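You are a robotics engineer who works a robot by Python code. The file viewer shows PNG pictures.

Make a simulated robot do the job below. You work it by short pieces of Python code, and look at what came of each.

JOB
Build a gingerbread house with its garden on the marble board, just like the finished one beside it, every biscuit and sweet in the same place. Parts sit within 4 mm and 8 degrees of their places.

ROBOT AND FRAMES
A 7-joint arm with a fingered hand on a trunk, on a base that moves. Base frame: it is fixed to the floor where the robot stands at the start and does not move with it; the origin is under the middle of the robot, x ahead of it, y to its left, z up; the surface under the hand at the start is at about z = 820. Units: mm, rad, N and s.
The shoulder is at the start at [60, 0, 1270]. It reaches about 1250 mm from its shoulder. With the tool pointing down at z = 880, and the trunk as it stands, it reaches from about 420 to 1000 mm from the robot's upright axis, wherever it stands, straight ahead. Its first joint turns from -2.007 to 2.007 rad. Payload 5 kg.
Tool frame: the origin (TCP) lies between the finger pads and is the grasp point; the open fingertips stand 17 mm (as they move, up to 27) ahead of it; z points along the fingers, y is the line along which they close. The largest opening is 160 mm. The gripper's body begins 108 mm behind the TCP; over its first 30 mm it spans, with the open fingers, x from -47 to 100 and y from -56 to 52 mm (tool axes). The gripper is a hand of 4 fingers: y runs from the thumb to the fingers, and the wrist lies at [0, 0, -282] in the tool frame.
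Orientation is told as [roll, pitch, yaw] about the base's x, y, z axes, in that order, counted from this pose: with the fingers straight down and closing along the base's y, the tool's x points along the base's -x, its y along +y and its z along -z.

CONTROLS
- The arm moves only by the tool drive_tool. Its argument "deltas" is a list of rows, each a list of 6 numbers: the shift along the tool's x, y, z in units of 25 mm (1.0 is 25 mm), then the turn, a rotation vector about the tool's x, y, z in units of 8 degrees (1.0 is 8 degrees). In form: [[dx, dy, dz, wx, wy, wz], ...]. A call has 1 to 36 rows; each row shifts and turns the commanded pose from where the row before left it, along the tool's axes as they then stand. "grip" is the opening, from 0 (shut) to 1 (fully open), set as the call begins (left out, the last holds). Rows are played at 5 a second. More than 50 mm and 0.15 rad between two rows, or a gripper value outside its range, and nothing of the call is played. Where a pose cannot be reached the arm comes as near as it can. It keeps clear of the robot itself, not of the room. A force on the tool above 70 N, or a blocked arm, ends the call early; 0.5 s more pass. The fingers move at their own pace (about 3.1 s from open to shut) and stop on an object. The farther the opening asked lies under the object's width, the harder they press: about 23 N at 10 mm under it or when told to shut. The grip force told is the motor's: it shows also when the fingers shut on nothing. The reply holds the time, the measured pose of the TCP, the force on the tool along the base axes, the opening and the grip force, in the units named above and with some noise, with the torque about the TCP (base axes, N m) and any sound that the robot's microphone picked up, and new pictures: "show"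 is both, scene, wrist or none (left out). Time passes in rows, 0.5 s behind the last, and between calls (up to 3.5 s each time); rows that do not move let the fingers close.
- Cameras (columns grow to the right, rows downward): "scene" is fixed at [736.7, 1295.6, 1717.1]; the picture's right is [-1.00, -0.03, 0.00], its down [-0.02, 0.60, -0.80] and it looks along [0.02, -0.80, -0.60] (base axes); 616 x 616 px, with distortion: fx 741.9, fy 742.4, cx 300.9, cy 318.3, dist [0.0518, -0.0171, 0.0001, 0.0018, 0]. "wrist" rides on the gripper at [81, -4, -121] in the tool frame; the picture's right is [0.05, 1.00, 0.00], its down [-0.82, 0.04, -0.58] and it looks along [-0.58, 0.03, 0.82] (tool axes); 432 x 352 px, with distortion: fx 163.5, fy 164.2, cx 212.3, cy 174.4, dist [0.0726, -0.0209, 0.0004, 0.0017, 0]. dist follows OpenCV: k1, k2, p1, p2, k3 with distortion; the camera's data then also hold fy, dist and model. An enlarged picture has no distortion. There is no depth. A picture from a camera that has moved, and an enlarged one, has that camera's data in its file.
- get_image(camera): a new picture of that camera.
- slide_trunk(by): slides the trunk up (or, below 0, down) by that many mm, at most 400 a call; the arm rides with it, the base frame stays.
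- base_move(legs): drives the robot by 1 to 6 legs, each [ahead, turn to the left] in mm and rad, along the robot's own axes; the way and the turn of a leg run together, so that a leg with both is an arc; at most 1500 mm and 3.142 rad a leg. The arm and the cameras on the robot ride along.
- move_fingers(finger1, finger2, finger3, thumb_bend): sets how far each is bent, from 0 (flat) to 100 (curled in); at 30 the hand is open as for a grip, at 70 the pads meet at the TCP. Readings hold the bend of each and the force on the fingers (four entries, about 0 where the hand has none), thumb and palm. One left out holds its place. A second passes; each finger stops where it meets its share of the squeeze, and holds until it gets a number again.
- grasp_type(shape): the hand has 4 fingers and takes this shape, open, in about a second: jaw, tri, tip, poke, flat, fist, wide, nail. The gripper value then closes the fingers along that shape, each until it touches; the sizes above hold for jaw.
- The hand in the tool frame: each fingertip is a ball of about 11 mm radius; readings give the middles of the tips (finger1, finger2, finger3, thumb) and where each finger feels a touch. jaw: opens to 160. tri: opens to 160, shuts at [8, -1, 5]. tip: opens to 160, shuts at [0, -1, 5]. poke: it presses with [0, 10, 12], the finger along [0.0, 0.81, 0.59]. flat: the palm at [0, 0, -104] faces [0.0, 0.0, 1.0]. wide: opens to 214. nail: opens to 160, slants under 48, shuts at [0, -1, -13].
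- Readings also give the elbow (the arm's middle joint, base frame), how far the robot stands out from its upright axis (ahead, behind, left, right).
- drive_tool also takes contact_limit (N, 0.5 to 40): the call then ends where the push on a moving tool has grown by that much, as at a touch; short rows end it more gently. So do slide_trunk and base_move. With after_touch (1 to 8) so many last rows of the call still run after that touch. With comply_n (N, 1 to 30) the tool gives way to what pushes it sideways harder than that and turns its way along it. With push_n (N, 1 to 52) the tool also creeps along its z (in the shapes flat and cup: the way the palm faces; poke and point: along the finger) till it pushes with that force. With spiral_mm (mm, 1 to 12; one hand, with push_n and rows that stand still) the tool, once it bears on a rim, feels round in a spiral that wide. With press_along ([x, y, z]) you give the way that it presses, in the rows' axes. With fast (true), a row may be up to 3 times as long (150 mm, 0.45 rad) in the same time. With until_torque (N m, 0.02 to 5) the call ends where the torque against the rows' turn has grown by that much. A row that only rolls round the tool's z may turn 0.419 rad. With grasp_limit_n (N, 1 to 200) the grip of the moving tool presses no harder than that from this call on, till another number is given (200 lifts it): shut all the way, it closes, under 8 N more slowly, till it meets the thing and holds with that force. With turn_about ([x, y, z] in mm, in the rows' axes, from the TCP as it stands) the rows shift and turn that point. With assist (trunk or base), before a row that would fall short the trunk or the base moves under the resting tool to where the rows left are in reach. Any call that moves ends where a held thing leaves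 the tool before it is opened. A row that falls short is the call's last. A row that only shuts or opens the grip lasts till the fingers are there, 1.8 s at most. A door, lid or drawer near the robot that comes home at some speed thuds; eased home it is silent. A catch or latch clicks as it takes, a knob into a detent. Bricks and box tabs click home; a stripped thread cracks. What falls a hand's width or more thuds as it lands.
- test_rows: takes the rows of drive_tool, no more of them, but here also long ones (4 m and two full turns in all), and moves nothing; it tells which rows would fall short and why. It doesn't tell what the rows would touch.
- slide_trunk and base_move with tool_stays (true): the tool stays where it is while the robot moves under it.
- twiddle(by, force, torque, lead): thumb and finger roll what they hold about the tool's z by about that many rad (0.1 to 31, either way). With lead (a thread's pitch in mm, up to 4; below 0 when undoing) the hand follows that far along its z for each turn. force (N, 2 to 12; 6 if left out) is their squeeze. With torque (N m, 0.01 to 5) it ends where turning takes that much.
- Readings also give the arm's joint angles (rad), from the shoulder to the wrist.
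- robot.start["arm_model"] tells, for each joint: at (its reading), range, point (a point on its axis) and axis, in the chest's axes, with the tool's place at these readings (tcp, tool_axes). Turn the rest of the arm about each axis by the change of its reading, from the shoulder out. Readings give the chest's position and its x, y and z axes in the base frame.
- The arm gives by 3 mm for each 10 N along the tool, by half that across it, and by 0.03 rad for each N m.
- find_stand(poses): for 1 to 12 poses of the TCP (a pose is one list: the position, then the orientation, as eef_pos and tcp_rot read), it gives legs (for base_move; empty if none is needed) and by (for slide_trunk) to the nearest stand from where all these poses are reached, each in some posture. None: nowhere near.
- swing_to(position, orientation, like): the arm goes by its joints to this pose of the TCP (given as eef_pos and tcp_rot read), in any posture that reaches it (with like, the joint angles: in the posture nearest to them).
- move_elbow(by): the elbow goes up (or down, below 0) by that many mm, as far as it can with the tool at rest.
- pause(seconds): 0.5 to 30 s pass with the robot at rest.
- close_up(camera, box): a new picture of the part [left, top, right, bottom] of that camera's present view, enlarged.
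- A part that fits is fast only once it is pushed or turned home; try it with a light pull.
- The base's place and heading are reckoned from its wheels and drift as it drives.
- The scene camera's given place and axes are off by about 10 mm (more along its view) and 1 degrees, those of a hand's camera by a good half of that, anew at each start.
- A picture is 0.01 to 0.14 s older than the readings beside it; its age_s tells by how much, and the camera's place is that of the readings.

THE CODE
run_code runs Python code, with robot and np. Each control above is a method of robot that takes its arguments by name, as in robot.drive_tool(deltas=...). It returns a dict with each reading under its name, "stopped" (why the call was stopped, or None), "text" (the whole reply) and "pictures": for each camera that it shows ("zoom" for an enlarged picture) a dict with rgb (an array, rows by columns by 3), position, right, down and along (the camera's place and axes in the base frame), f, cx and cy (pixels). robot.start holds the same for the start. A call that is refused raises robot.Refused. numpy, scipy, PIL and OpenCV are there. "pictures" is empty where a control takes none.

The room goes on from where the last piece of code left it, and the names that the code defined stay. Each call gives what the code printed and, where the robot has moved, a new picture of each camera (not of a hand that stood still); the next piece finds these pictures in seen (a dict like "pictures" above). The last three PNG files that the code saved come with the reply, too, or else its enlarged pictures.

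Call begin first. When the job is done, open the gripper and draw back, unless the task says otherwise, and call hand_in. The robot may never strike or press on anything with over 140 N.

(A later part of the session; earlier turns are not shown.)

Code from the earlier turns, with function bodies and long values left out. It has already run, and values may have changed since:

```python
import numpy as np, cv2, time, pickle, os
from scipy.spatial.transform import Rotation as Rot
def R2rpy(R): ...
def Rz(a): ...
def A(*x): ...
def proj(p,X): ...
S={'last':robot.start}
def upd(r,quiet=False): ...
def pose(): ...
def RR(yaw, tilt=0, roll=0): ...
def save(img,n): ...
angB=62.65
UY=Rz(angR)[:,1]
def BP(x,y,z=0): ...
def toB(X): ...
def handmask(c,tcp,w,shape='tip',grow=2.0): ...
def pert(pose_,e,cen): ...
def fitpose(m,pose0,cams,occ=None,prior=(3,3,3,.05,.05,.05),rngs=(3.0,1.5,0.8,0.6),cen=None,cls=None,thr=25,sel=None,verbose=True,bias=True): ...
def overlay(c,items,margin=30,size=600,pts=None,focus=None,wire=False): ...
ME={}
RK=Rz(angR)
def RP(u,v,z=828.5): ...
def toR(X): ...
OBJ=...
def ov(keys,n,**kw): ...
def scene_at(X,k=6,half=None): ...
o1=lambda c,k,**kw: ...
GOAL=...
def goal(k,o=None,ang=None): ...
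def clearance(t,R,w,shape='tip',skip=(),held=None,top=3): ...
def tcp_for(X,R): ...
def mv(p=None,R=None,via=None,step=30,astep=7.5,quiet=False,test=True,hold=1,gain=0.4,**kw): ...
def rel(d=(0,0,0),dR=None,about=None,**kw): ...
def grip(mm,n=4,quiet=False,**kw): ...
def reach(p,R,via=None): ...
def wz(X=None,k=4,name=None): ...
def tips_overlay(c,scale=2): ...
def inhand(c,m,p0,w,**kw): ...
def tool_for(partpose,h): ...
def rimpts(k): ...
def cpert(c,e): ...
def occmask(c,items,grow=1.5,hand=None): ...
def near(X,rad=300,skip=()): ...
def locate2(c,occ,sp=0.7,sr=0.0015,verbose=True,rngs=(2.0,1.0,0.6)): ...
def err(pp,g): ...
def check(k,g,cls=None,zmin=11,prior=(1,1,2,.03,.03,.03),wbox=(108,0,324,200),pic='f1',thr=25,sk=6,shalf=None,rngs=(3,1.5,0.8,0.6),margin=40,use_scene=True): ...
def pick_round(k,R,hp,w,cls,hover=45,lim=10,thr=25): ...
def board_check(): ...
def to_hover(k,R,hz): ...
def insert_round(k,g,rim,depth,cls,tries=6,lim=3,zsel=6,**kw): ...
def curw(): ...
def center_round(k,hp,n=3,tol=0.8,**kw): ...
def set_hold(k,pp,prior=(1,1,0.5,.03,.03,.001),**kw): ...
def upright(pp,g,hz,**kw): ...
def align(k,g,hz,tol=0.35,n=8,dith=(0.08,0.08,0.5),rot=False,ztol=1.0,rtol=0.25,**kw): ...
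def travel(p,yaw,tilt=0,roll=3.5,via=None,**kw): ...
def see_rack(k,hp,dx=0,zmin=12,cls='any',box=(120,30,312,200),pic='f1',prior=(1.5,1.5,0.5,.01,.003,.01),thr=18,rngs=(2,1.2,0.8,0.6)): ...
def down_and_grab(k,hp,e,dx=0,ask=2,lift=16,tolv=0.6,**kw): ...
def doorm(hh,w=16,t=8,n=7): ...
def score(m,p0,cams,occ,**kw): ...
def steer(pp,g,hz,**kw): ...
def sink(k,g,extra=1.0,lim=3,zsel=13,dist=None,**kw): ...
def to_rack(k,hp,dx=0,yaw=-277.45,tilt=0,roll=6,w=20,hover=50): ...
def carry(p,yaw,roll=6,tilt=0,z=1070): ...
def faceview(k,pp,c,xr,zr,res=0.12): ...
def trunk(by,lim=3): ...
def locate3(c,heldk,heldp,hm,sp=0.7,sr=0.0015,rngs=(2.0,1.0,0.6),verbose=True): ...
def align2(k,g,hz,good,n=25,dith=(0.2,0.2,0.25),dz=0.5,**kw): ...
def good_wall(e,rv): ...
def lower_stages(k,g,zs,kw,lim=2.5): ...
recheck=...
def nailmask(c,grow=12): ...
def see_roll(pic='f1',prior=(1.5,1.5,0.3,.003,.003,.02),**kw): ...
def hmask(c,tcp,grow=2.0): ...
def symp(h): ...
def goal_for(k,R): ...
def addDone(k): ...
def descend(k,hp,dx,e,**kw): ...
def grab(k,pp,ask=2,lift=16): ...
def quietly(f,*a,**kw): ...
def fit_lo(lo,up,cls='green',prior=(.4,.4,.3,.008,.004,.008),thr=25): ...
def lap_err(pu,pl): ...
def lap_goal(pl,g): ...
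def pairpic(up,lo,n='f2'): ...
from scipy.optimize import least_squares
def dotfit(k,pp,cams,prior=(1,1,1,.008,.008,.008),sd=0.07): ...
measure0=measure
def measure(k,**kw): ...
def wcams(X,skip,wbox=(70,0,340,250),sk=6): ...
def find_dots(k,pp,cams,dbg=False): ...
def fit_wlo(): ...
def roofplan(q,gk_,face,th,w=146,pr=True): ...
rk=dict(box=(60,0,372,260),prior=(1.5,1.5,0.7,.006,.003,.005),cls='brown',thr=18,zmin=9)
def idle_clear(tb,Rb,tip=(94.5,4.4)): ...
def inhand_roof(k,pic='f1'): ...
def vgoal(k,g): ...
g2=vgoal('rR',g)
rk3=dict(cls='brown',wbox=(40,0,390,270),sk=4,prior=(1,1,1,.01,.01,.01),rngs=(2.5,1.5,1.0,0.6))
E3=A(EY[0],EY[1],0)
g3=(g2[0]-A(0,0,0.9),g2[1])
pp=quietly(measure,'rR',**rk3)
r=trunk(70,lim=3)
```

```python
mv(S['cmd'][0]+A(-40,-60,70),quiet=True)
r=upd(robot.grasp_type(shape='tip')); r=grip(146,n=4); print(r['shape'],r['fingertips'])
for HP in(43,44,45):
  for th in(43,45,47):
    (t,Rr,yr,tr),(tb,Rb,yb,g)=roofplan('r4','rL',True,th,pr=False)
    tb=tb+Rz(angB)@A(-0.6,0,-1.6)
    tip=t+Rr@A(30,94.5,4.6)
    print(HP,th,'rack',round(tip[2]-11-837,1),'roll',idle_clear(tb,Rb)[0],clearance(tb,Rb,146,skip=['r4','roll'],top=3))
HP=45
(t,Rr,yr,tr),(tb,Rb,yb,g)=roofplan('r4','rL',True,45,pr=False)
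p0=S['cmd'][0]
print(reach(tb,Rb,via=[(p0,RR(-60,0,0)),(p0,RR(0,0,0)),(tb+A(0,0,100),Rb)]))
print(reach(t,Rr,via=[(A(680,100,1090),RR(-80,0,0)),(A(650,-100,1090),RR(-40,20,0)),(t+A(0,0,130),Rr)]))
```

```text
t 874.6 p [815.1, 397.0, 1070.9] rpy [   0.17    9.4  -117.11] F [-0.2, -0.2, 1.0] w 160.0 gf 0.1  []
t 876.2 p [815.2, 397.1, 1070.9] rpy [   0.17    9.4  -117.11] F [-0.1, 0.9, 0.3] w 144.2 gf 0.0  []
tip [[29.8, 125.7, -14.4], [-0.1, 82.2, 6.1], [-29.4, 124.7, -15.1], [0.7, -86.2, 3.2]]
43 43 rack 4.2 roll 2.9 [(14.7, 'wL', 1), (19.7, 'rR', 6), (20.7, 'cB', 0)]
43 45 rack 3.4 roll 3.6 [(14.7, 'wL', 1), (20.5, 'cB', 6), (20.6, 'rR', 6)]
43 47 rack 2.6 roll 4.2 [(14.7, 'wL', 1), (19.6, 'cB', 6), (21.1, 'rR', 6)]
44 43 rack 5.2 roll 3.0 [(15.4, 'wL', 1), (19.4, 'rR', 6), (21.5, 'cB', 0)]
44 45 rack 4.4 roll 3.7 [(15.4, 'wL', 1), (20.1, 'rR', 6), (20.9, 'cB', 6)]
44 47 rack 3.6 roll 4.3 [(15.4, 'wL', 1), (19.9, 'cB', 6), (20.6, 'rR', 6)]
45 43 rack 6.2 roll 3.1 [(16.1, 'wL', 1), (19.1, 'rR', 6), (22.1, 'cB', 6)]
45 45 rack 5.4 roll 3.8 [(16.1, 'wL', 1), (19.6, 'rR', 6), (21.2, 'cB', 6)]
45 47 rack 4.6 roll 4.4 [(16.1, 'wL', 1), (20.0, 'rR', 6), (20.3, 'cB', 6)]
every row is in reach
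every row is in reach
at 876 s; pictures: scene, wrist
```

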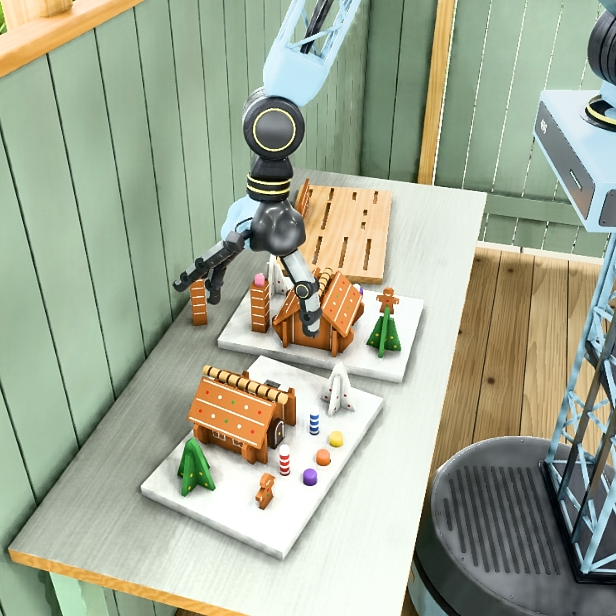

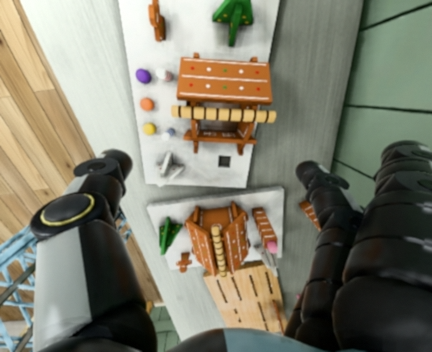

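```python
HP=44.5; TH=47
(t,Rr,yr,tr),(tb,Rb,yb,g)=roofplan('r4','rL',True,TH,pr=False)
mv([720,200,1140],quiet=True); trunk(-60,lim=None)
travel([650,-100,1090],-60,10,0.7)
travel(t+A(0,0,130),yr,tr,0.7)
mv(t+A(0,0,60),Rr,hold=2)
pp,e=see_rack('r4',HP,0,pic=None,**rk)
r=rel([-e[0],-e[1],-(e[2]-40)],step=8,contact_limit=3); assert not r['stopped']
pp,e=see_rack('r4',HP,0,pic=None,**rk)
r=rel([-e[0]*.7,-e[1]*.7,-(e[2]-12)],step=4,contact_limit=3); assert not r['stopped']
pp,e=see_rack('r4',HP,0,pic=None,**rk)
r=rel([-e[0]*.7,-e[1]*.7,-e[2]],step=3,contact_limit=3); assert not r['stopped']
for i in range(5):
    pp,e=see_rack('r4',HP,0,**rk); eu=e@RK
    if (abs(eu[0])<0.8 and abs(eu[1]-0.5)<0.7 and abs(eu[2])<1.2) or i==4: break
    rel(-(e-0.5*UY)*0.7,quiet=True)
print(S['last']['fingertips'],S['last']['joint angles'])
save(scene_at(pp[0]+A(0,0,45),k=6)['rgb'],'f2')
```

```text
t 879.8 p [720.3, 200.6, 1082.6] rpy [   0.29    9.4  -117.11] F [-0.8, -0.4, -0.7] w 144.3 gf 0.0  []
   chest 1383.8 -> 1325.9 [0.086, 0.415, 0.136, 2.323, 0.269, 0.337, 0.25]
t 882.7 p [648.5, -99.4, 1090.0] rpy [  0.86 -10.08 -60.33] F [0.4, -0.2, 0.3] w 144.3 gf 0.0  []
   joints [0.515, 0.368, 0.03, 2.381, -0.36, 0.251, -0.677] elbow [428.0, 40.8, 1776.0]
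t 885.3 p [752.4, -333.4, 1003.7] rpy [  1.09 -46.87  -7.62] F [-0.1, 0.2, 0.1] w 144.3 gf 0.0  []
   joints [0.794, 0.841, -0.202, 2.056, -1.096, -0.796, -1.147] elbow [507.2, -145.1, 1625.4]
t 886.4 p [754.1, -333.8, 933.2] rpy [  0.97 -46.93  -7.85] F [0.6, 0.0, 0.6] w 144.3 gf 0.0  []
  fit {'n': [154], 'mad': [0.03], 'bias': [-0.05], 'sd': [0.26, 0.09, 0.22, 0.08, 0.14, 0.21]}
r4 seen off [ 0.53  0.19 -0.05] [-0.02 -0.08 -0.11] pinch off (u,v,z) [-0.64  2.36 58.27] tool yaw [  0.97 -46.91  -7.8 ]
t 887.4 p [756.3, -332.8, 918.1] rpy [  0.97 -46.93  -7.85] F [-0.6, 0.6, -0.8] w 144.3 gf 0.0  []
  fit {'n': [153], 'mad': [0.04], 'bias': [0.03], 'sd': [0.25, 0.11, 0.19, 0.07, 0.14, 0.24]}
r4 seen off [ 0.53  0.09 -0.06] [ 0.   -0.14 -0.05] pinch off (u,v,z) [ 0.71 -0.68 41.14] tool yaw [  1.14 -46.85  -7.82]
t 889.4 p [758.1, -333.0, 888.9] rpy [  0.97 -46.93  -7.85] F [0.1, 0.4, -0.6] w 144.3 gf 0.2  []
  fit {'n': [154], 'mad': [0.05], 'bias': [0.07], 'sd': [0.29, 0.14, 0.16, 0.04, 0.14, 0.28]}
r4 seen off [0.88 0.36 0.56] [0.14 0.   0.  ] pinch off (u,v,z) [ 0.16 -0.67 11.81] tool yaw [  0.98 -46.93  -7.8 ]
t 890.6 p [754.4, -334.4, 877.8] rpy [  1.03 -46.81  -7.85] F [0.0, -0.2, -0.1] w 144.3 gf 0.1  []
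  fit {'n': [151], 'mad': [0.04], 'bias': [0.04], 'sd': [0.3, 0.15, 0.13, 0.04, 0.13, 0.28]}
r4 seen off [-0.4  -0.03  0.72] [ 0.09  0.08 -0.01] pinch off (u,v,z) [-0.19  0.7  -0.48] tool yaw [  0.89 -46.84  -7.61]
[[29.8, 125.7, -14.4], [-0.1, 82.2, 6.1], [-29.4, 124.7, -15.1], [0.7, -86.2, 3.2]] [0.787, 1.096, -0.197, 1.944, -0.944, -0.88, -1.292]
at 891 s; pictures: scene, wrist, f1.png, f2.png
```

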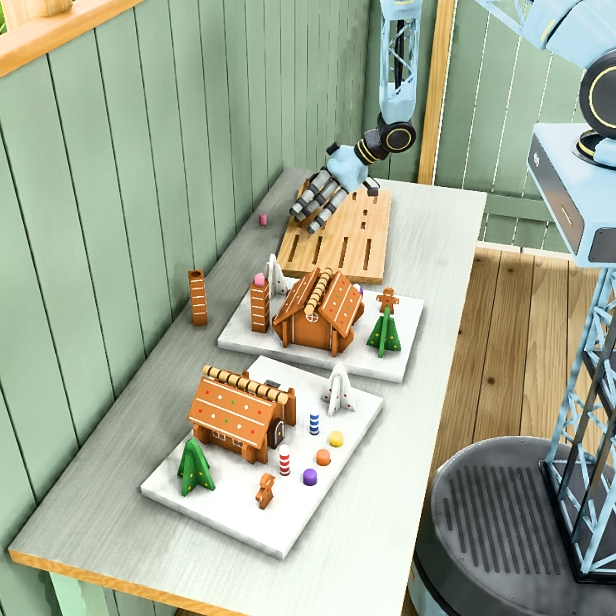

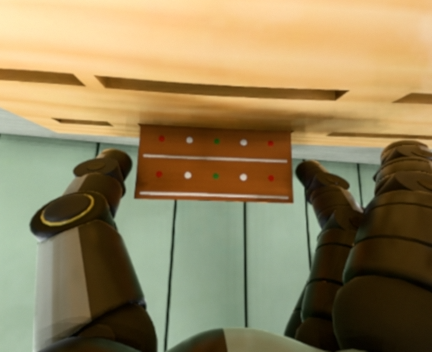

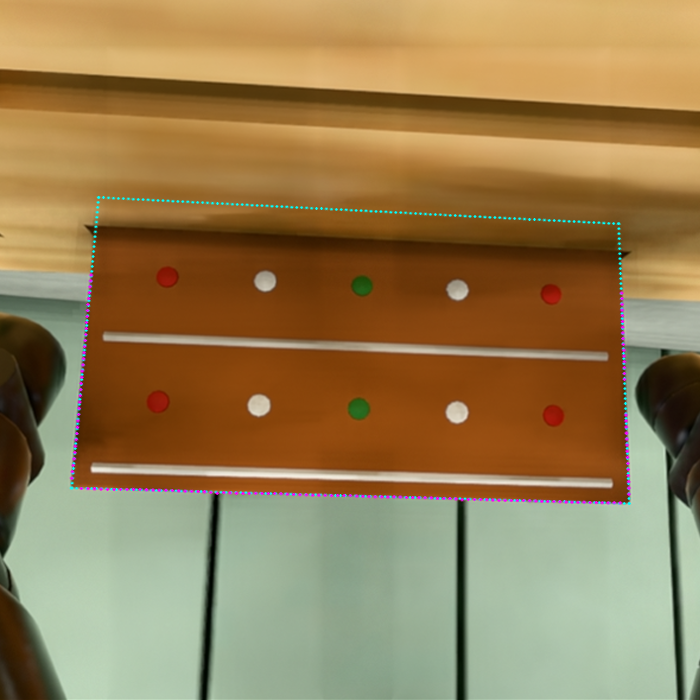

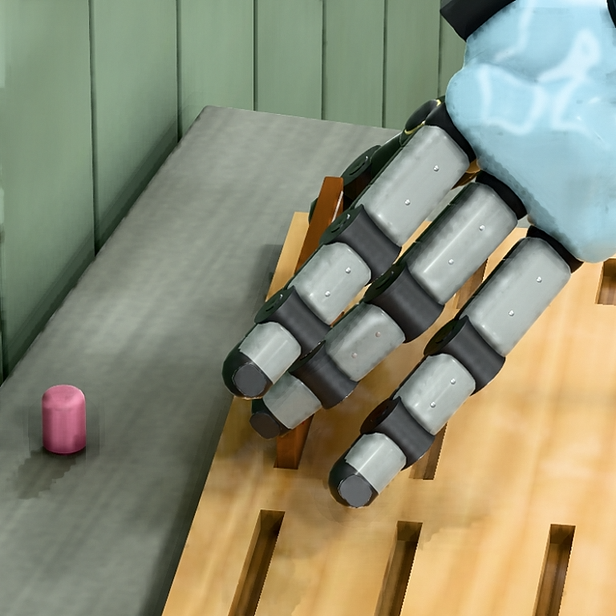

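```python
t,Rt=S['tcpv']
r=grip(124,n=10); print(r['finger forces'],r.get('touch'),r['bend'],r.get('mean force'),r['fingertips'])
pp,e=see_rack('r4',HP,0,pic=None,**rk); t,Rt=S['tcpv']
OBJ['rL']=OBJ.pop('r4'); S['hold']=('rL',(Rt.T@(pp[0]-t),Rt.T@pp[1])); print('hold',S['hold'][1][0].round(2))
assert r['finger forces'][1]>12
r=rel([0,0,16],step=2,contact_limit=6); print(r['finger forces'],r.get('touch')); assert not r['stopped']
r=rel([0,0,40],step=8,hold=2); print(r['finger forces'],r.get('touch'),r['fingertips'])
pp,hn,c=inhand_roof('rL',pic='f2'); S['hold']=('rL',hn); h=hn
g=goal('rL'); Rb=RR(62.65,2,0.4)
if (Rb@h[1])[:,0]@g[1][:,0]<0: g=(g[0],g[1]@Rz(180))
g3=(BP(-68.55,0.7,52.4),g[1])
Rb=g[1]@h[1].T; tb=g3[0]-Rb@h[0]; eb=np.degrees(R2rpy(Rb)); print(eb,tb,idle_clear(tb,Rb,(r['fingertips'][2][1],0)))
p0=S['cmd'][0]; mv([p0[0],p0[1],1070],quiet=True,step=20)
travel([tb[0],tb[1],1070],eb[2],-eb[1],eb[0],via=[[720,120,1075]],step=22,astep=5)
r=mv(tb+A(0,0,40),Rb,hold=2,step=15); print(r['finger forces'],r['joint angles'],r['fingertips'])
pp=measure('rL',**rk3); print(err(pp,g3))
```

```text
t 893.5 p [754.5, -334.5, 878.1] rpy [  0.92 -46.75  -7.85] F [-0.4, 0.3, 0.1] w 132.2 gf 19.6  []
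[0.0, 17.0, 0.1, 0.0, 17.1, 0.0] [None, [0.2, 65.0, 6.7], None, [0.2, -68.7, 4.7]] [26.0, 39.0, 27.0, 36.0] [-0.09, 0.08, 0.08] [[30.1, 94.4, 4.3], [-0.3, 73.6, 6.9], [-29.9, 94.9, 5.6], [-0.5, -78.5, 4.3]]
  fit {'n': [116], 'mad': [0.04], 'bias': [0.05], 'sd': [0.31, 0.15, 0.13, 0.04, 0.14, 0.28]}
r4 seen off [-2.12 -0.    0.86] [ 0.15  0.09 -0.04] pinch off (u,v,z) [ 1.37  0.51 -0.33] tool yaw [  0.87 -46.84  -7.62]
hold [31.95 -1.9  35.49]
t 895.5 p [756.1, -333.4, 893.8] rpy [  0.92 -46.75  -7.85] F [-0.7, 0.1, 0.0] w 132.2 gf 19.5  []
[0.0, 17.0, 0.1, 0.1, 17.1, 0.0] [None, [0.0, 64.4, 6.5], None, [-0.4, -68.5, 5.3]]
t 897.0 p [755.6, -332.8, 933.1] rpy [  0.92 -46.75  -7.85] F [0.2, 0.6, -1.1] w 132.2 gf 19.2  []
[0.0, 17.1, 0.1, 0.0, 17.0, 0.0] [None, [0.1, 65.2, 6.6], None, [-0.2, -69.7, 5.2]] [[30.1, 94.4, 4.3], [-0.3, 73.6, 6.9], [-30.5, 94.5, 4.0], [-0.5, -78.5, 4.3]]
  fit {'n': [232], 'mad': [0.04], 'bias': [0.4], 'sd': [0.15, 0.06, 0.04, 0.04, 0.17, 0.1]}
hold [32.09 -1.88 35.78] [-0.08  0.67 -0.08]
[ 0.75852356 -2.65164022 62.41087323] [823.0514165  387.85986567 929.24853776] (np.float64(6.6), [-30.0, 90.6, -23.1], [-9.1, 14.0, -91.4])
t 906.6 p [822.4, 388.5, 1071.6] rpy [ 0.46 -2.81 62.34] F [-0.8, 0.3, 0.5] w 132.2 gf 19.6  []
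   joints [-0.78, 0.686, -0.513, 1.915, -2.541, -0.665, 0.354] elbow [496.9, 372.9, 1691.2]
t 908.7 p [823.6, 388.3, 969.6] rpy [ 0.57 -2.69 62.34] F [0.6, 0.1, -1.0] w 132.2 gf 19.5  []
[0.0, 16.7, 0.0, 0.1, 16.6, 0.0] [-0.702, 0.84, -0.41, 1.902, -2.419, -0.527, 0.246] [[30.1, 94.4, 4.3], [0.2, 71.5, 6.4], [-30.5, 94.5, 4.0], [-0.4, -78.8, 4.5]]
  loc3 n 136 0 mad [0.03] e [-0.99 -0.37  0.26] [-1.  -0.7  1.3] b [-0.12  0.  ]
  fit {'n': [115, 163], 'mad': [0.03, 0.03], 'bias': [-0.03, 0.01], 'sd': [0.06, 0.03, 0.03, 0.14, 0.07, 0.03]}
  in hand [32.42 -1.92 34.94] change [ 0.34 -0.04 -0.84] [-0.23 -0.85 -0.18]
(array([ 0.6546473 ,  0.28292022, 40.68507231]), array([-0.02752881, -0.89698808,  0.20858079]))
at 909 s; pictures: scene, wrist, f2.png, f1.png
```

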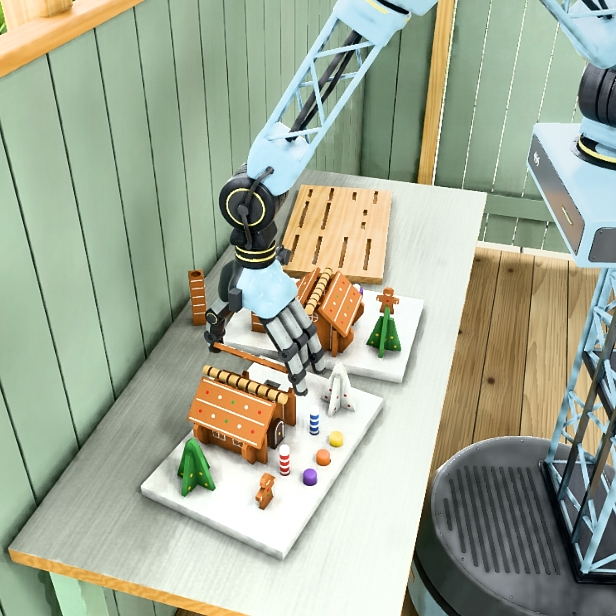

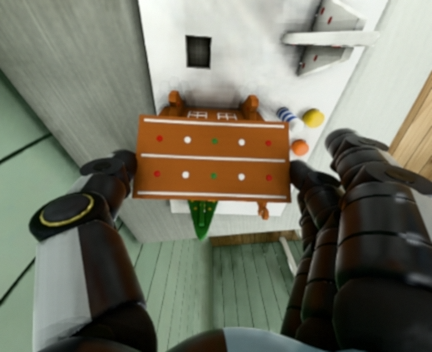

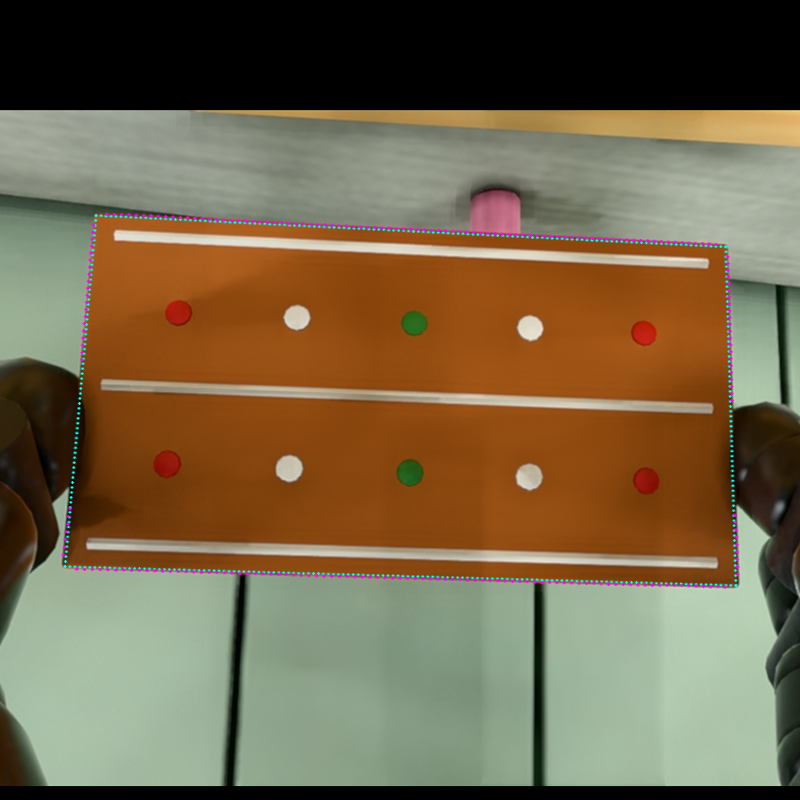

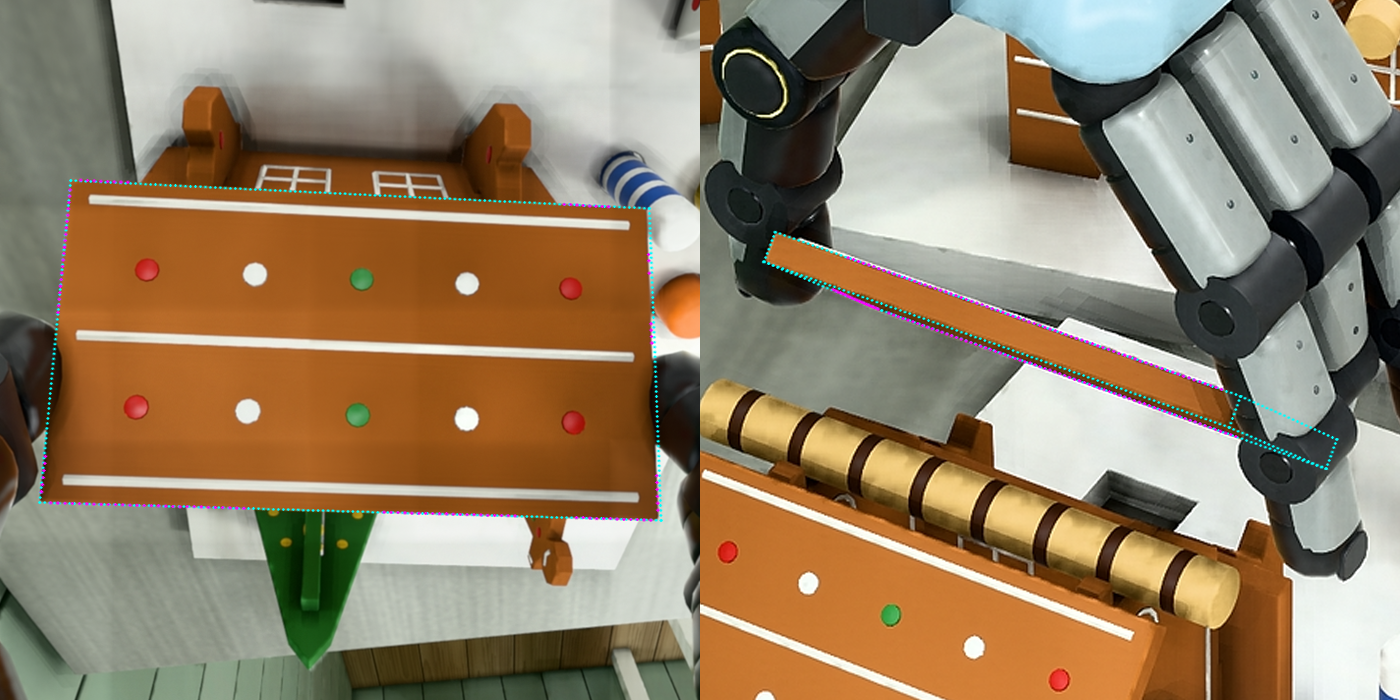

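```python
gv=vgoal('rL',g); print(toB(gv[0]))
g3=(BP(-68.5,0.3,52.6),g[1])
rk4=dict(cls='brown',wbox=(40,0,390,270),sk=4,prior=(.5,.5,.5,.008,.008,.008),rngs=(1.5,1.0,0.6))
r=steer(pp,g3,18,step=6,contact_limit=3)
pp=quietly(measure,'rL',**rk4); print(err(pp,g3),r['finger forces'])
r=steer(pp,g3,6,step=3,contact_limit=2.5); print(r['finger forces'])
pp,ok=align2('rL',g3,5,lambda e,rv: -0.3<e[0]<0.6 and abs(e[1])<0.6 and abs(rv[2])<0.3 and abs(rv[0])<0.35 and abs(rv[1])<0.8,n=10,dith=(0.05,0.05,0.05),dz=0.3,**rk4)
print(S['last']['finger forces'],idle_clear(*S['tcpv']))
```

```text
V [-65.51  -0.28  50.74]
[-6.83418704e+01  4.38305443e-14  5.35679258e+01]
t 910.2 p [823.7, 386.7, 946.5] rpy [ 0.63 -2.01 62.45] F [-0.2, 0.3, -0.5] w 132.2 gf 20.4  []
(array([-1.00511992, -0.89218163, 17.96229849]), array([ 0.06278104, -0.52208718,  0.07472011])) [0.0, 16.6, 0.1, 0.1, 16.7, 0.0]
t 911.6 p [823.4, 390.6, 931.7] rpy [ 0.8  -1.43 61.88] F [0.3, 0.9, -0.2] w 132.2 gf 19.7  []
[0.1, 16.6, 0.0, 0.1, 16.7, 0.0]
rL err [1.59, 1.07, 4.12] rot [0.23, -0.58, -0.45] [0.05, 0.03] [62, 108] 
rL err [-0.48, 0.27, 5.11] rot [0.0, -0.41, 0.09] [0.05, 0.03] [95, 147] 
rL err [0.89, -0.63, 4.36] rot [-0.27, -0.54, 0.1] [0.08, 0.04] [66, 129] 
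rL err [0.78, -0.35, 4.09] rot [0.18, -0.38, 0.08] [0.06, 0.03] [75, 121] 
rL err [-0.29, 0.08, 4.61] rot [0.21, -0.46, 0.09] [0.04, 0.03] [96, 144] OK
  loc3 n 125 0 mad [0.03] e [-0.1   0.3  -0.14] [-0.6 -0.8 -0.3] b [-0.13  0.  ]
  fit {'n': [96, 144], 'mad': [0.04, 0.03], 'bias': [0.28, -0.21], 'sd': [0.05, 0.05, 0.05, 0.13, 0.07, 0.04]}
  in hand [31.44 -2.26 37.17] change [ 0.02 -0.    0.02] [-0.05 -0.07  0.  ]
[0.1, 16.7, 0.1, 0.0, 16.8, 0.0] (np.float64(7.4), [-30.0, 93.3, -12.9], [-7.3, 7.3, -94.3])
at 914 s; pictures: scene, wrist, f1.png
```

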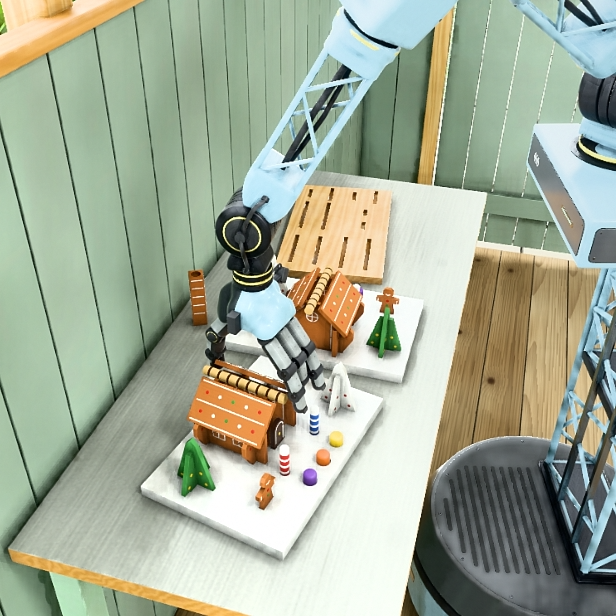

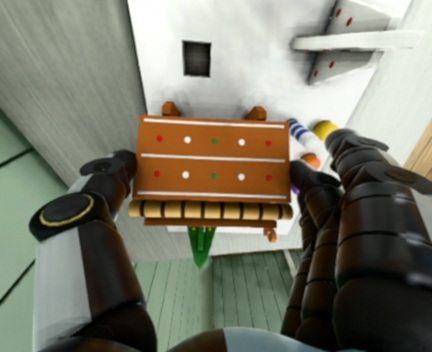

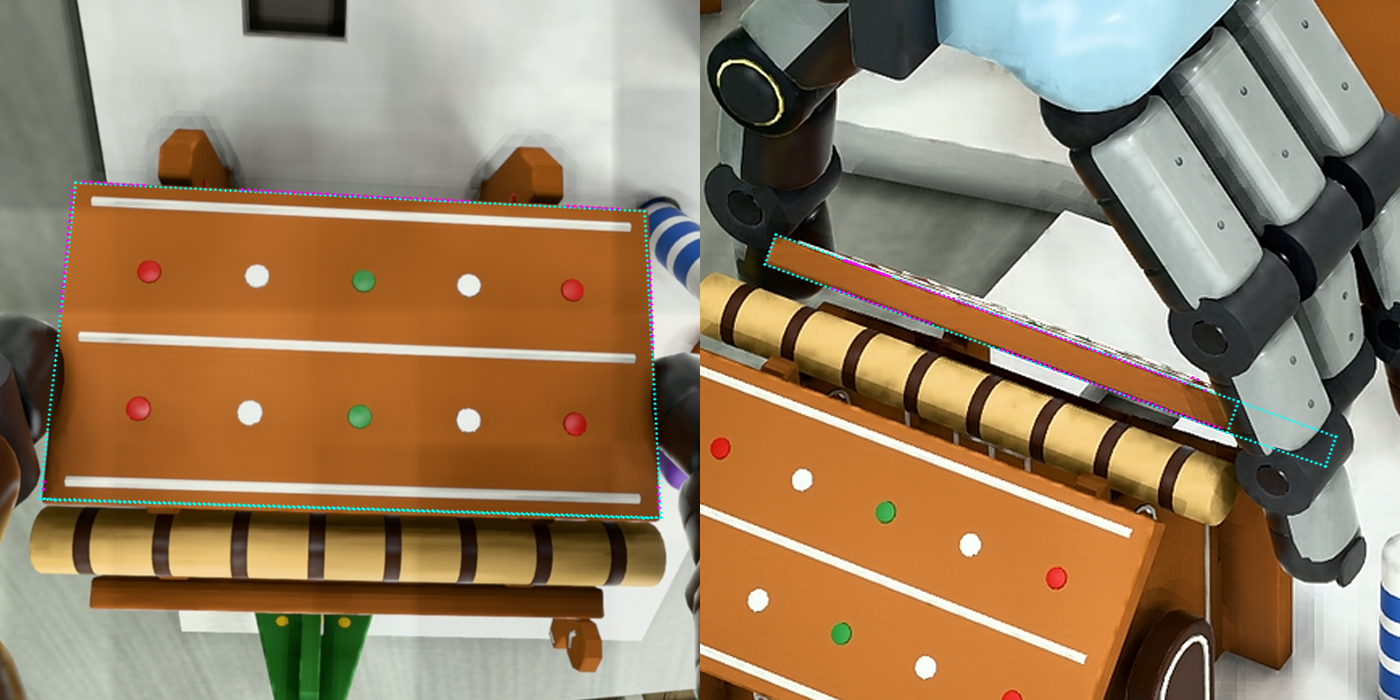

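```python
def roof_dots(pp,c,verbose=False):
    im=c['rgb'].astype(np.float32); sg=np.sign((c['position']-pp[0])@pp[1][:,1]); obs=[]
    for z in(20.6,51.8):
        for x in(-48.2,-24.1,0,24.1,48.2):
            P=A(x,sg*4.35,z); X=pp[0]+pp[1]@P; u=proj(c,X); sc=c['f']/((X-c['position'])@c['along']); rad=int(6*sc)
            x0,y0=int(u[0])-rad,int(u[1])-rad
            if x0<0 or y0<0 or x0+2*rad>=im.shape[1] or y0+2*rad>=im.shape[0]: continue
            sl=(slice(y0,y0+2*rad+1),slice(x0,x0+2*rad+1)); ch=im[sl]/(im[sl].sum(2,keepdims=True)+10)
            yy,xx=np.mgrid[sl]; bg=np.median(ch.reshape(-1,3),0); w=np.linalg.norm(ch-bg,axis=2)
            top=np.percentile(w[np.hypot(xx-u[0],yy-u[1])<1.5*sc],70)
            if top<0.04: continue
            n,lab,st,cen=cv2.connectedComponentsWithStats((w>0.5*top).astype(np.uint8))
            j=1+np.argmin(np.linalg.norm(cen[1:]+A(x0,y0)-u,axis=1)); q=cen[j]+A(x0,y0)
            ring=np.array([proj(c,pp[0]+pp[1]@(P+2.7*A(np.cos(a),0,np.sin(a)))) for a in np.linspace(0,6.28,24)]); L=np.ptp(ring,axis=0)
            if verbose: print(P,((q-u)/sc).round(2),(st[j,2:4]/L).round(2))
            if np.abs(st[j,2:4]/L-1).max()<0.35 and np.linalg.norm(q-u)/sc<2.5: obs.append((P,q,sc))
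    return obs
def roof_fit(pp,cams,prior=(2,2,2,.04,.04,.04)):
    O=[(c,o) for c in cams for o in roof_dots(pp,c)]
    def P_(x):
        dR=Rot.from_rotvec(x[3:]).as_matrix(); c0=pp[0]+pp[1]@A(0,0,36); return (c0+x[:3]+dR@(pp[0]-c0),dR@pp[1])
    def f(x):
        p=P_(x); return np.r_[np.concatenate([(proj(c,p[0]+p[1]@P)-q)/sc/0.05 for c,(P,q,sc) in O]),x/A(prior)]
    s=least_squares(f,np.zeros(6),x_scale=A(prior)); return P_(s.x),len(O),round(float(np.abs(f(s.x)[:-6]).max()*0.05),2)
pd,n,mx=roof_fit(pp,S['cams'][:1]); t,Rt=S['tcpv']; print(err(pd,g3),n,mx,Rt.T@(pd[0]-t))
save(np.hstack([overlay(c,[(ME['roof'],pd)],margin=40,size=700) for c in S['cams']]),'f1')
```

```text
(array([-1.03549774,  0.17966872,  6.06348426]), array([0.12201958, 1.21948063, 0.07854774])) 10 0.03 [32.17478043 -2.14724781 35.71248865]
at 914 s; pictures: f1.png
```

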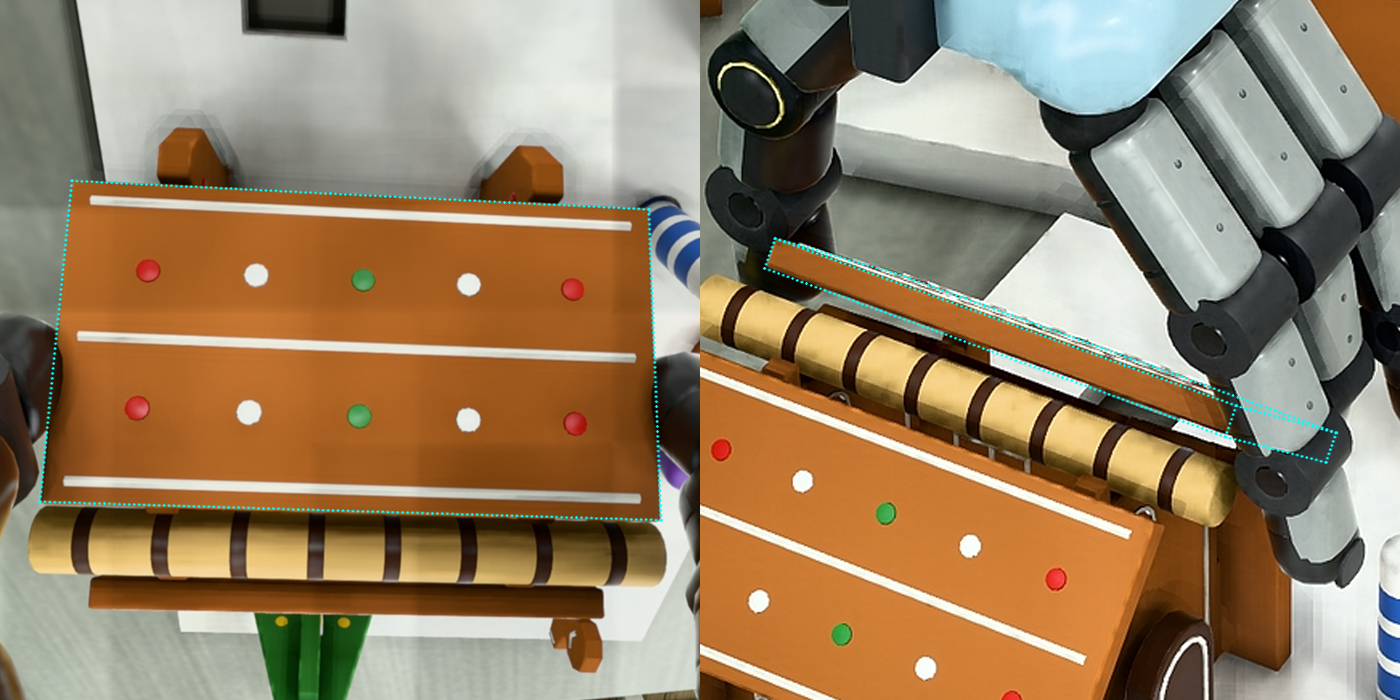

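```python
S['hold']=('rL',(Rt.T@(pd[0]-t),Rt.T@pd[1]))
measure1=measure
def measure(k,**kw):
    if k not in('rL','rR'): return measure1(k,**kw)
    h=S['hold'][1]; kw=dict(kw); kw['upd_hold']=False
    pe=measure0(k,**kw); t,Rt=S['tcpv']; pd,n,mx=roof_fit((t+Rt@h[0],Rt@h[1]),S['cams'][:1])
    OBJ[k][1]=pd; S['hold']=(k,(Rt.T@(pd[0]-t),Rt.T@pd[1])); S['fitinfo']=dict(mad=mx,n=n)
    print('  dots',n,mx,'hold',S['hold'][1][0].round(2))
    save(np.hstack([overlay(c,[(ME['roof'],pd)],margin=40,size=700) for c in S['cams']]),kw.get('pic','f1')); return pd
pp,ok=align2('rL',g3,4.5,lambda e,rv: -0.2<e[0]<0.6 and abs(e[1])<0.6 and abs(rv[2])<0.3 and abs(rv[0])<0.35 and abs(rv[1])<0.6,n=12,dith=(0.05,0.05,0.05),dz=0.3,**rk4)
pp,e,r=lower_stages('rL',g3,[0.3],rk4,lim=1.5)
r=upd(robot.pause(seconds=0.8)); print(r['finger forces'],r['mean force'],idle_clear(*S['tcpv']))
```

```text
rL err [-1.01, 0.18, 6.03] rot [0.13, 1.16, 0.09] 0.03 10 
rL err [-0.32, -0.32, 5.8] rot [-0.18, 0.2, 0.07] 0.03 10 
rL err [-0.22, -0.43, 5.78] rot [-0.19, 0.16, 0.12] 0.03 10 
rL err [0.44, 0.39, 4.21] rot [0.07, -0.25, 0.13] 0.03 10 OK
  loc3 n 120 0 mad [0.03] e [ 0.37 -0.04  0.37] [ 1.7 -1.6 -0.7] b [-0.09  0.  ]
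  fit {'n': [59, 132], 'mad': [0.04, 0.03], 'bias': [-0.25, -0.2], 'sd': [0.06, 0.08, 0.13, 0.19, 0.1, 0.04]}
  in hand [32.45 -2.25 35.75] change [ 0.3  -0.11  0.01] [-0.08 -0.32  0.  ]
  dots 10 0.03 hold [32.15 -2.13 35.75]
t 916.8 p [822.7, 388.4, 928.6] rpy [ 0.63 -1.72 62.28] F [-0.2, 0.6, -0.5] w 132.2 gf 20.0  []
   chest 1325.8 -> 1321.9 [-0.682, 0.902, -0.38, 1.874, -2.414, -0.496, 0.25]
   -> rL [0.24 0.06 0.68] [ 0.03 -0.2   0.15] 0.03 10 hold [32.17 -2.14 35.73]
t 917.6 p [822.7, 388.3, 928.4] rpy [ 0.69 -1.72 62.28] F [0.1, -0.8, -0.2] w 132.2 gf 19.6  []
[0.0, 16.7, 0.0, 0.0, 16.6, 0.0] [-0.16, 0.37, -0.29] (np.float64(6.2), [-30.0, 90.6, -23.1], [-7.7, 13.4, -91.6])
at 918 s; pictures: scene, wrist, f1.png
```

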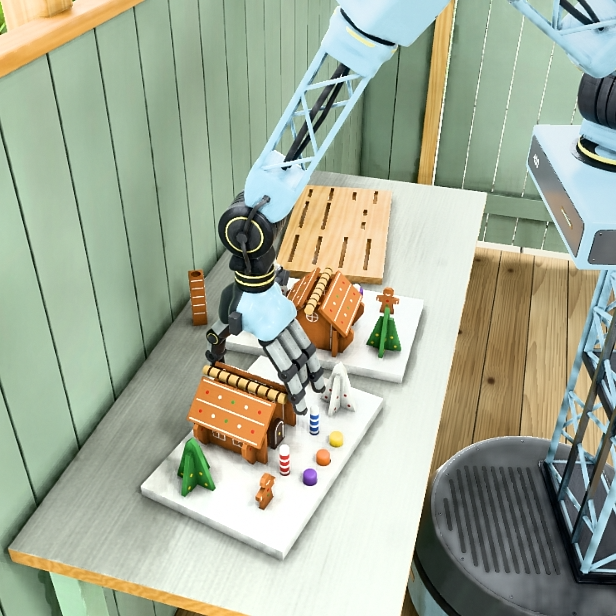

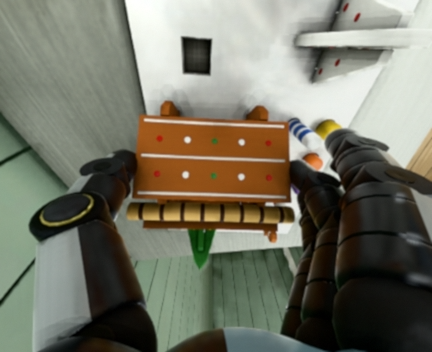

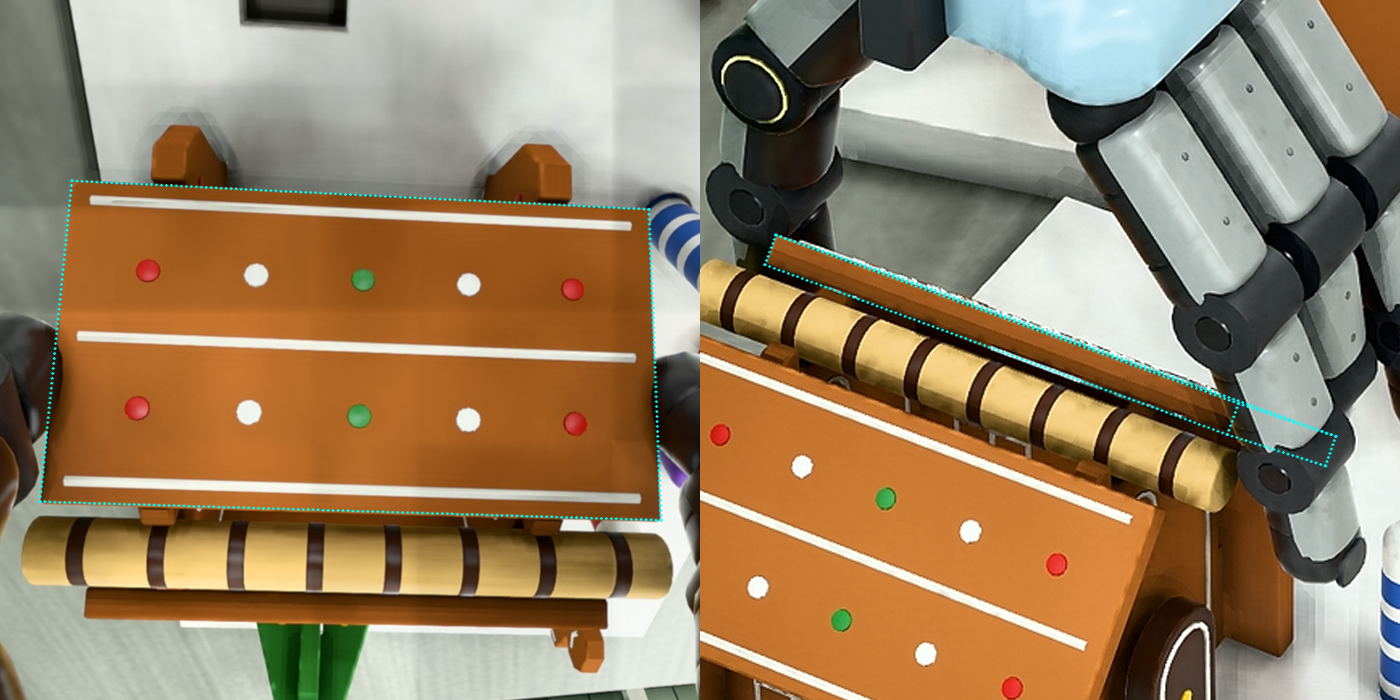

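```python
r=grip(150,n=5); print(r['finger forces'],r['fingertips'])
pp=quietly(measure,'rL',**rk4); print(err(pp,g3))
S['hold']=None; assert max(r['finger forces'])<1
r=trunk(70,lim=3); addDone('rL')
recheck(['rR','roll','gF','gB','wL'],wbox=(40,0,390,270),sk=5,prior=(1,1,0.7,.02,.01,.01))
pd,n,mx=roof_fit(OBJ['rL'][1],S['cams'][:1]); OBJ['rL'][1]=pd; print('rL',err(pd,g),n,mx)
```

```text
t 919.5 p [822.8, 388.5, 928.2] rpy [ 0.69 -1.72 62.28] F [-0.4, 0.3, 0.1] w 150.8 gf 0.1  []
[0.1, 0.1, 0.0, 0.0, 0.1, 0.0] [[30.1, 123.6, -14.7], [-0.8, 86.2, 6.9], [-29.5, 123.6, -13.5], [0.7, -87.6, 4.1]]
(array([ 0.23353481,  0.10186722, -0.14937814]), array([-0.05991508, -0.13194714,  0.12723219]))
t 924.7 p [823.2, 388.2, 998.9] rpy [ 0.69 -1.72 62.28] F [-0.3, -0.5, 0.4] w 150.8 gf 0.1  []
   chest 1321.9 -> 1390.6 [-0.684, 0.901, -0.382, 1.874, -2.414, -0.497, 0.25]
  loc3 n 151 0 mad [0.03] e [-0.15 -0.42  0.52] [-1.   0.9 -0. ] b [-0.15  0.  ]
rR off goal [ 1.57  1.76 -1.5 ] deg [-0.25  0.53 -0.11] [0.07, 0.02] [122, 65]
roll off goal [ 1.34  1.01 -0.49] deg [-0.37  0.2  -0.22] [0.11, 0.08] [53, 38]
gF off goal [0.71 0.61 0.99] deg [ 0.56 -0.01  0.16] [0.06, 0.01] [35, 21]
gB off goal [ 0.82 -0.1   0.9 ] deg [-0.64  0.1   0.44] [0.03, 0.01] [34, 30]
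wL off goal [ 1.08 -0.65  0.32] deg [ 0.24 -0.46 -0.3 ] [None, 0.0] [0, 38]
rL (array([-0.0268682 ,  0.31865392, -1.89264326]), array([-0.03711134, -0.32198498,  0.09876104])) 10 0.07
at 925 s; pictures: scene, wrist, f1.png
```

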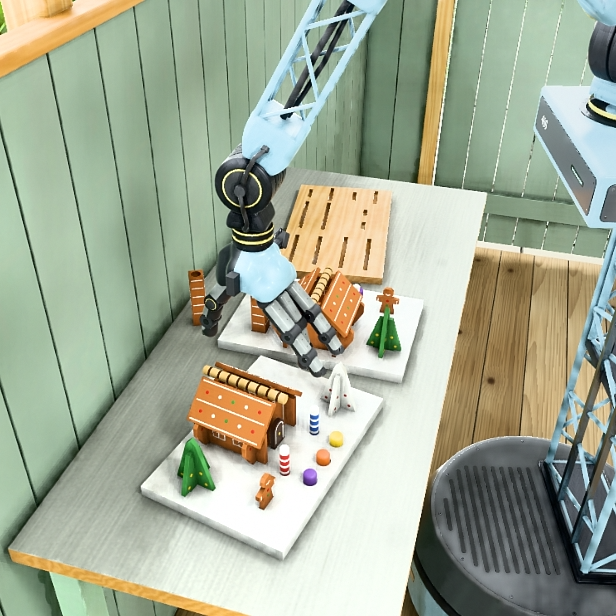

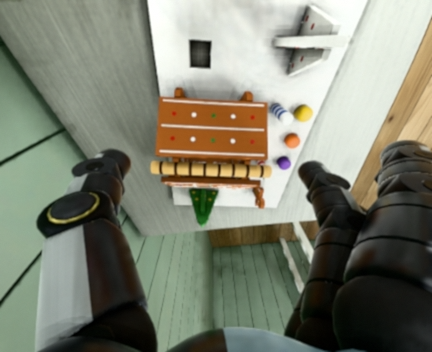

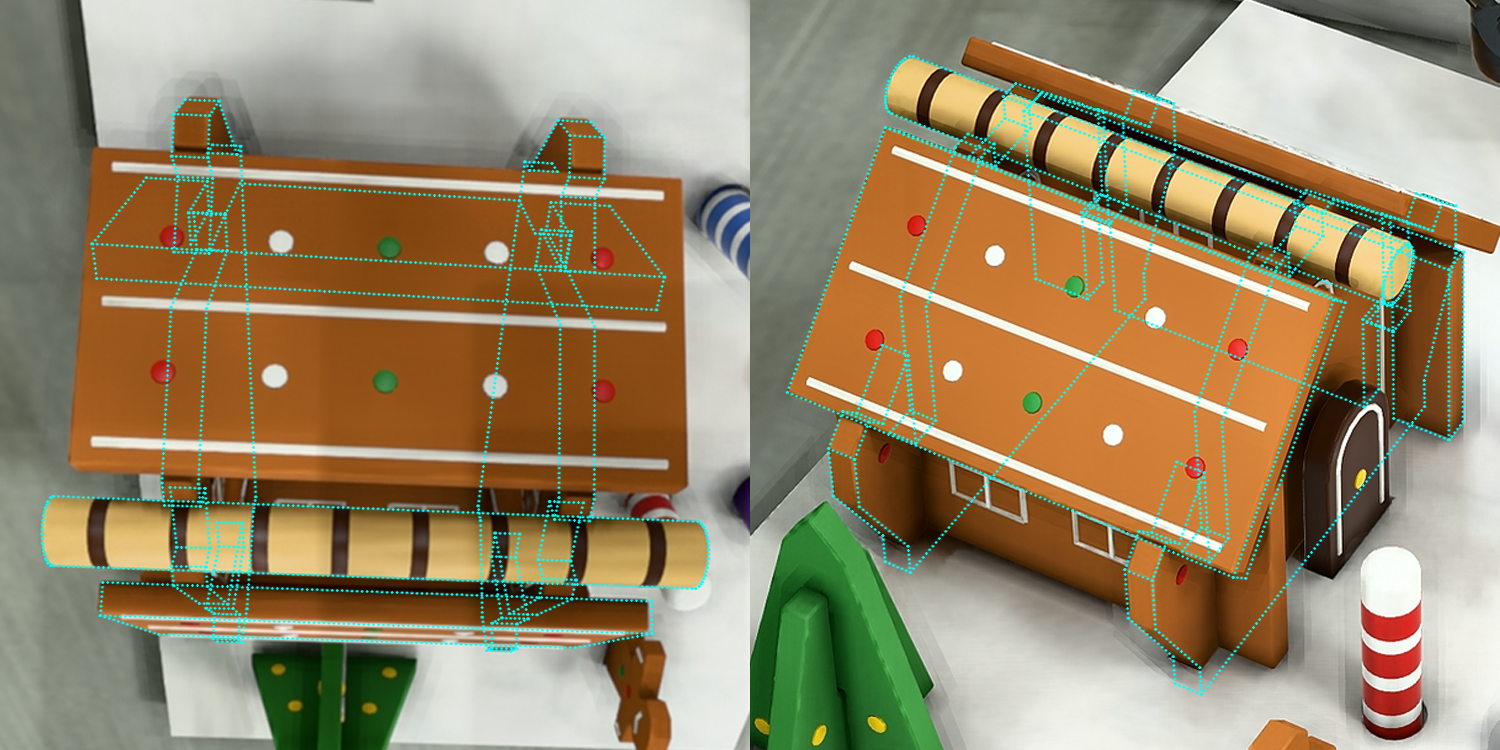

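```python
print(ME['chim'].V.min(0),ME['chim'].V.max(0),GOAL['chim'][:4],GOAL['pink'][:4])
mv(S['cmd'][0]+A(-60,-60,110),quiet=True); r=trunk(-60,lim=None)
r=grip(40,n=3)
p=OBJ['chim'][1]
for hp in(100,95):
  for tilt in(14,18,22):
    R=RR(12.6,tilt,2.5); t=tcp_for(p[0]+A(0,0,hp),R); print(hp,tilt,'pick',clearance(t,R,42,skip=['chim'],top=4))
    for yaw in(-207.35,-117.35):
        R=RR(yaw,tilt,2.5); t=tcp_for(goal('chim')[0]+A(0,0,hp),R); print('    ',yaw,clearance(t,R,42,skip=['chim'],top=4))
```

```text
[-14. -14.   0.] [ 14.  14. 114.] ('chim', -112, -20, -8) ('pink', -112, -20, 99.6)
t 927.7 p [763.1, 326.8, 1049.3] rpy [ 0.63 -1.72 62.28] F [0.5, 0.5, 0.5] w 150.8 gf 0.0  []
   chest 1390.9 -> 1332.4 [-0.724, 0.637, -0.483, 2.105, -2.503, -0.536, 0.229]
t 931.0 p [763.1, 326.9, 1049.0] rpy [ 0.63 -1.72 62.28] F [-0.1, 0.3, 0.3] w 40.0 gf 0.1  []
100 14 pick [(13.9, 'wall', 3), (44.5, 'Mchim', 6), (50.4, 'Mpink', 6), (64.9, 'mboard', 6)]
     -207.35 [(-6.7, 'Mroll', 6), (0.4, 'MrL', 6), (4.2, 'MrR', 6), (13.4, 'MgB', 2)]
     -117.35 [(41.7, 'rL', 6), (43.0, 'gB', 0), (45.7, 'gF', 1), (46.4, 'wL', 6)]
100 18 pick [(21.6, 'wall', 1), (40.8, 'Mchim', 6), (45.5, 'Mpink', 6), (62.8, 'mboard', 6)]
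     -207.35 [(-6.6, 'Mroll', 6), (-1.1, 'MrL', 6), (5.5, 'MrR', 6), (14.3, 'rL', 1)]
     -117.35 [(41.0, 'rL', 6), (42.9, 'gB', 0), (45.7, 'wL', 6), (46.2, 'gF', 1)]
100 22 pick [(24.3, 'wall', 1), (36.8, 'Mchim', 6), (40.3, 'Mpink', 2), (60.7, 'mboard', 6)]
     -207.35 [(-6.3, 'Mroll', 6), (-2.6, 'MrL', 6), (6.9, 'MrR', 6), (13.3, 'MgB', 6)]
     -117.35 [(40.4, 'rL', 6), (42.9, 'gB', 0), (45.2, 'wL', 6), (46.7, 'gF', 1)]
95 14 pick [(13.9, 'wall', 3), (43.2, 'Mchim', 6), (49.1, 'Mpink', 6), (59.9, 'mboard', 6)]
     -207.35 [(-7.3, 'Mroll', 6), (-3.1, 'MrL', 6), (2.7, 'MrR', 6), (9.4, 'MgB', 2)]
     -117.35 [(38.8, 'rL', 1), (39.3, 'gB', 0), (42.8, 'gF', 1), (44.4, 'wL', 6)]
95 18 pick [(21.6, 'wall', 1), (39.2, 'Mchim', 6), (43.9, 'Mpink', 2), (57.8, 'mboard', 6)]
     -207.35 [(-7.4, 'Mroll', 6), (-4.6, 'MrL', 6), (3.5, 'MrR', 6), (10.5, 'MgB', 2)]
     -117.35 [(38.8, 'rL', 1), (39.3, 'gB', 0), (43.3, 'gF', 1), (43.9, 'wL', 6)]
95 22 pick [(24.3, 'wall', 1), (34.8, 'Mchim', 6), (38.5, 'Mpink', 2), (55.7, 'mboard', 6)]
     -207.35 [(-7.7, 'Mroll', 6), (-6.2, 'MrL', 6), (4.6, 'MrR', 6), (11.1, 'MgB', 6)]
     -117.35 [(38.5, 'rL', 6), (39.3, 'gB', 0), (43.5, 'wL', 6), (43.8, 'gF', 1)]
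at 931 s; pictures: scene, wrist
```

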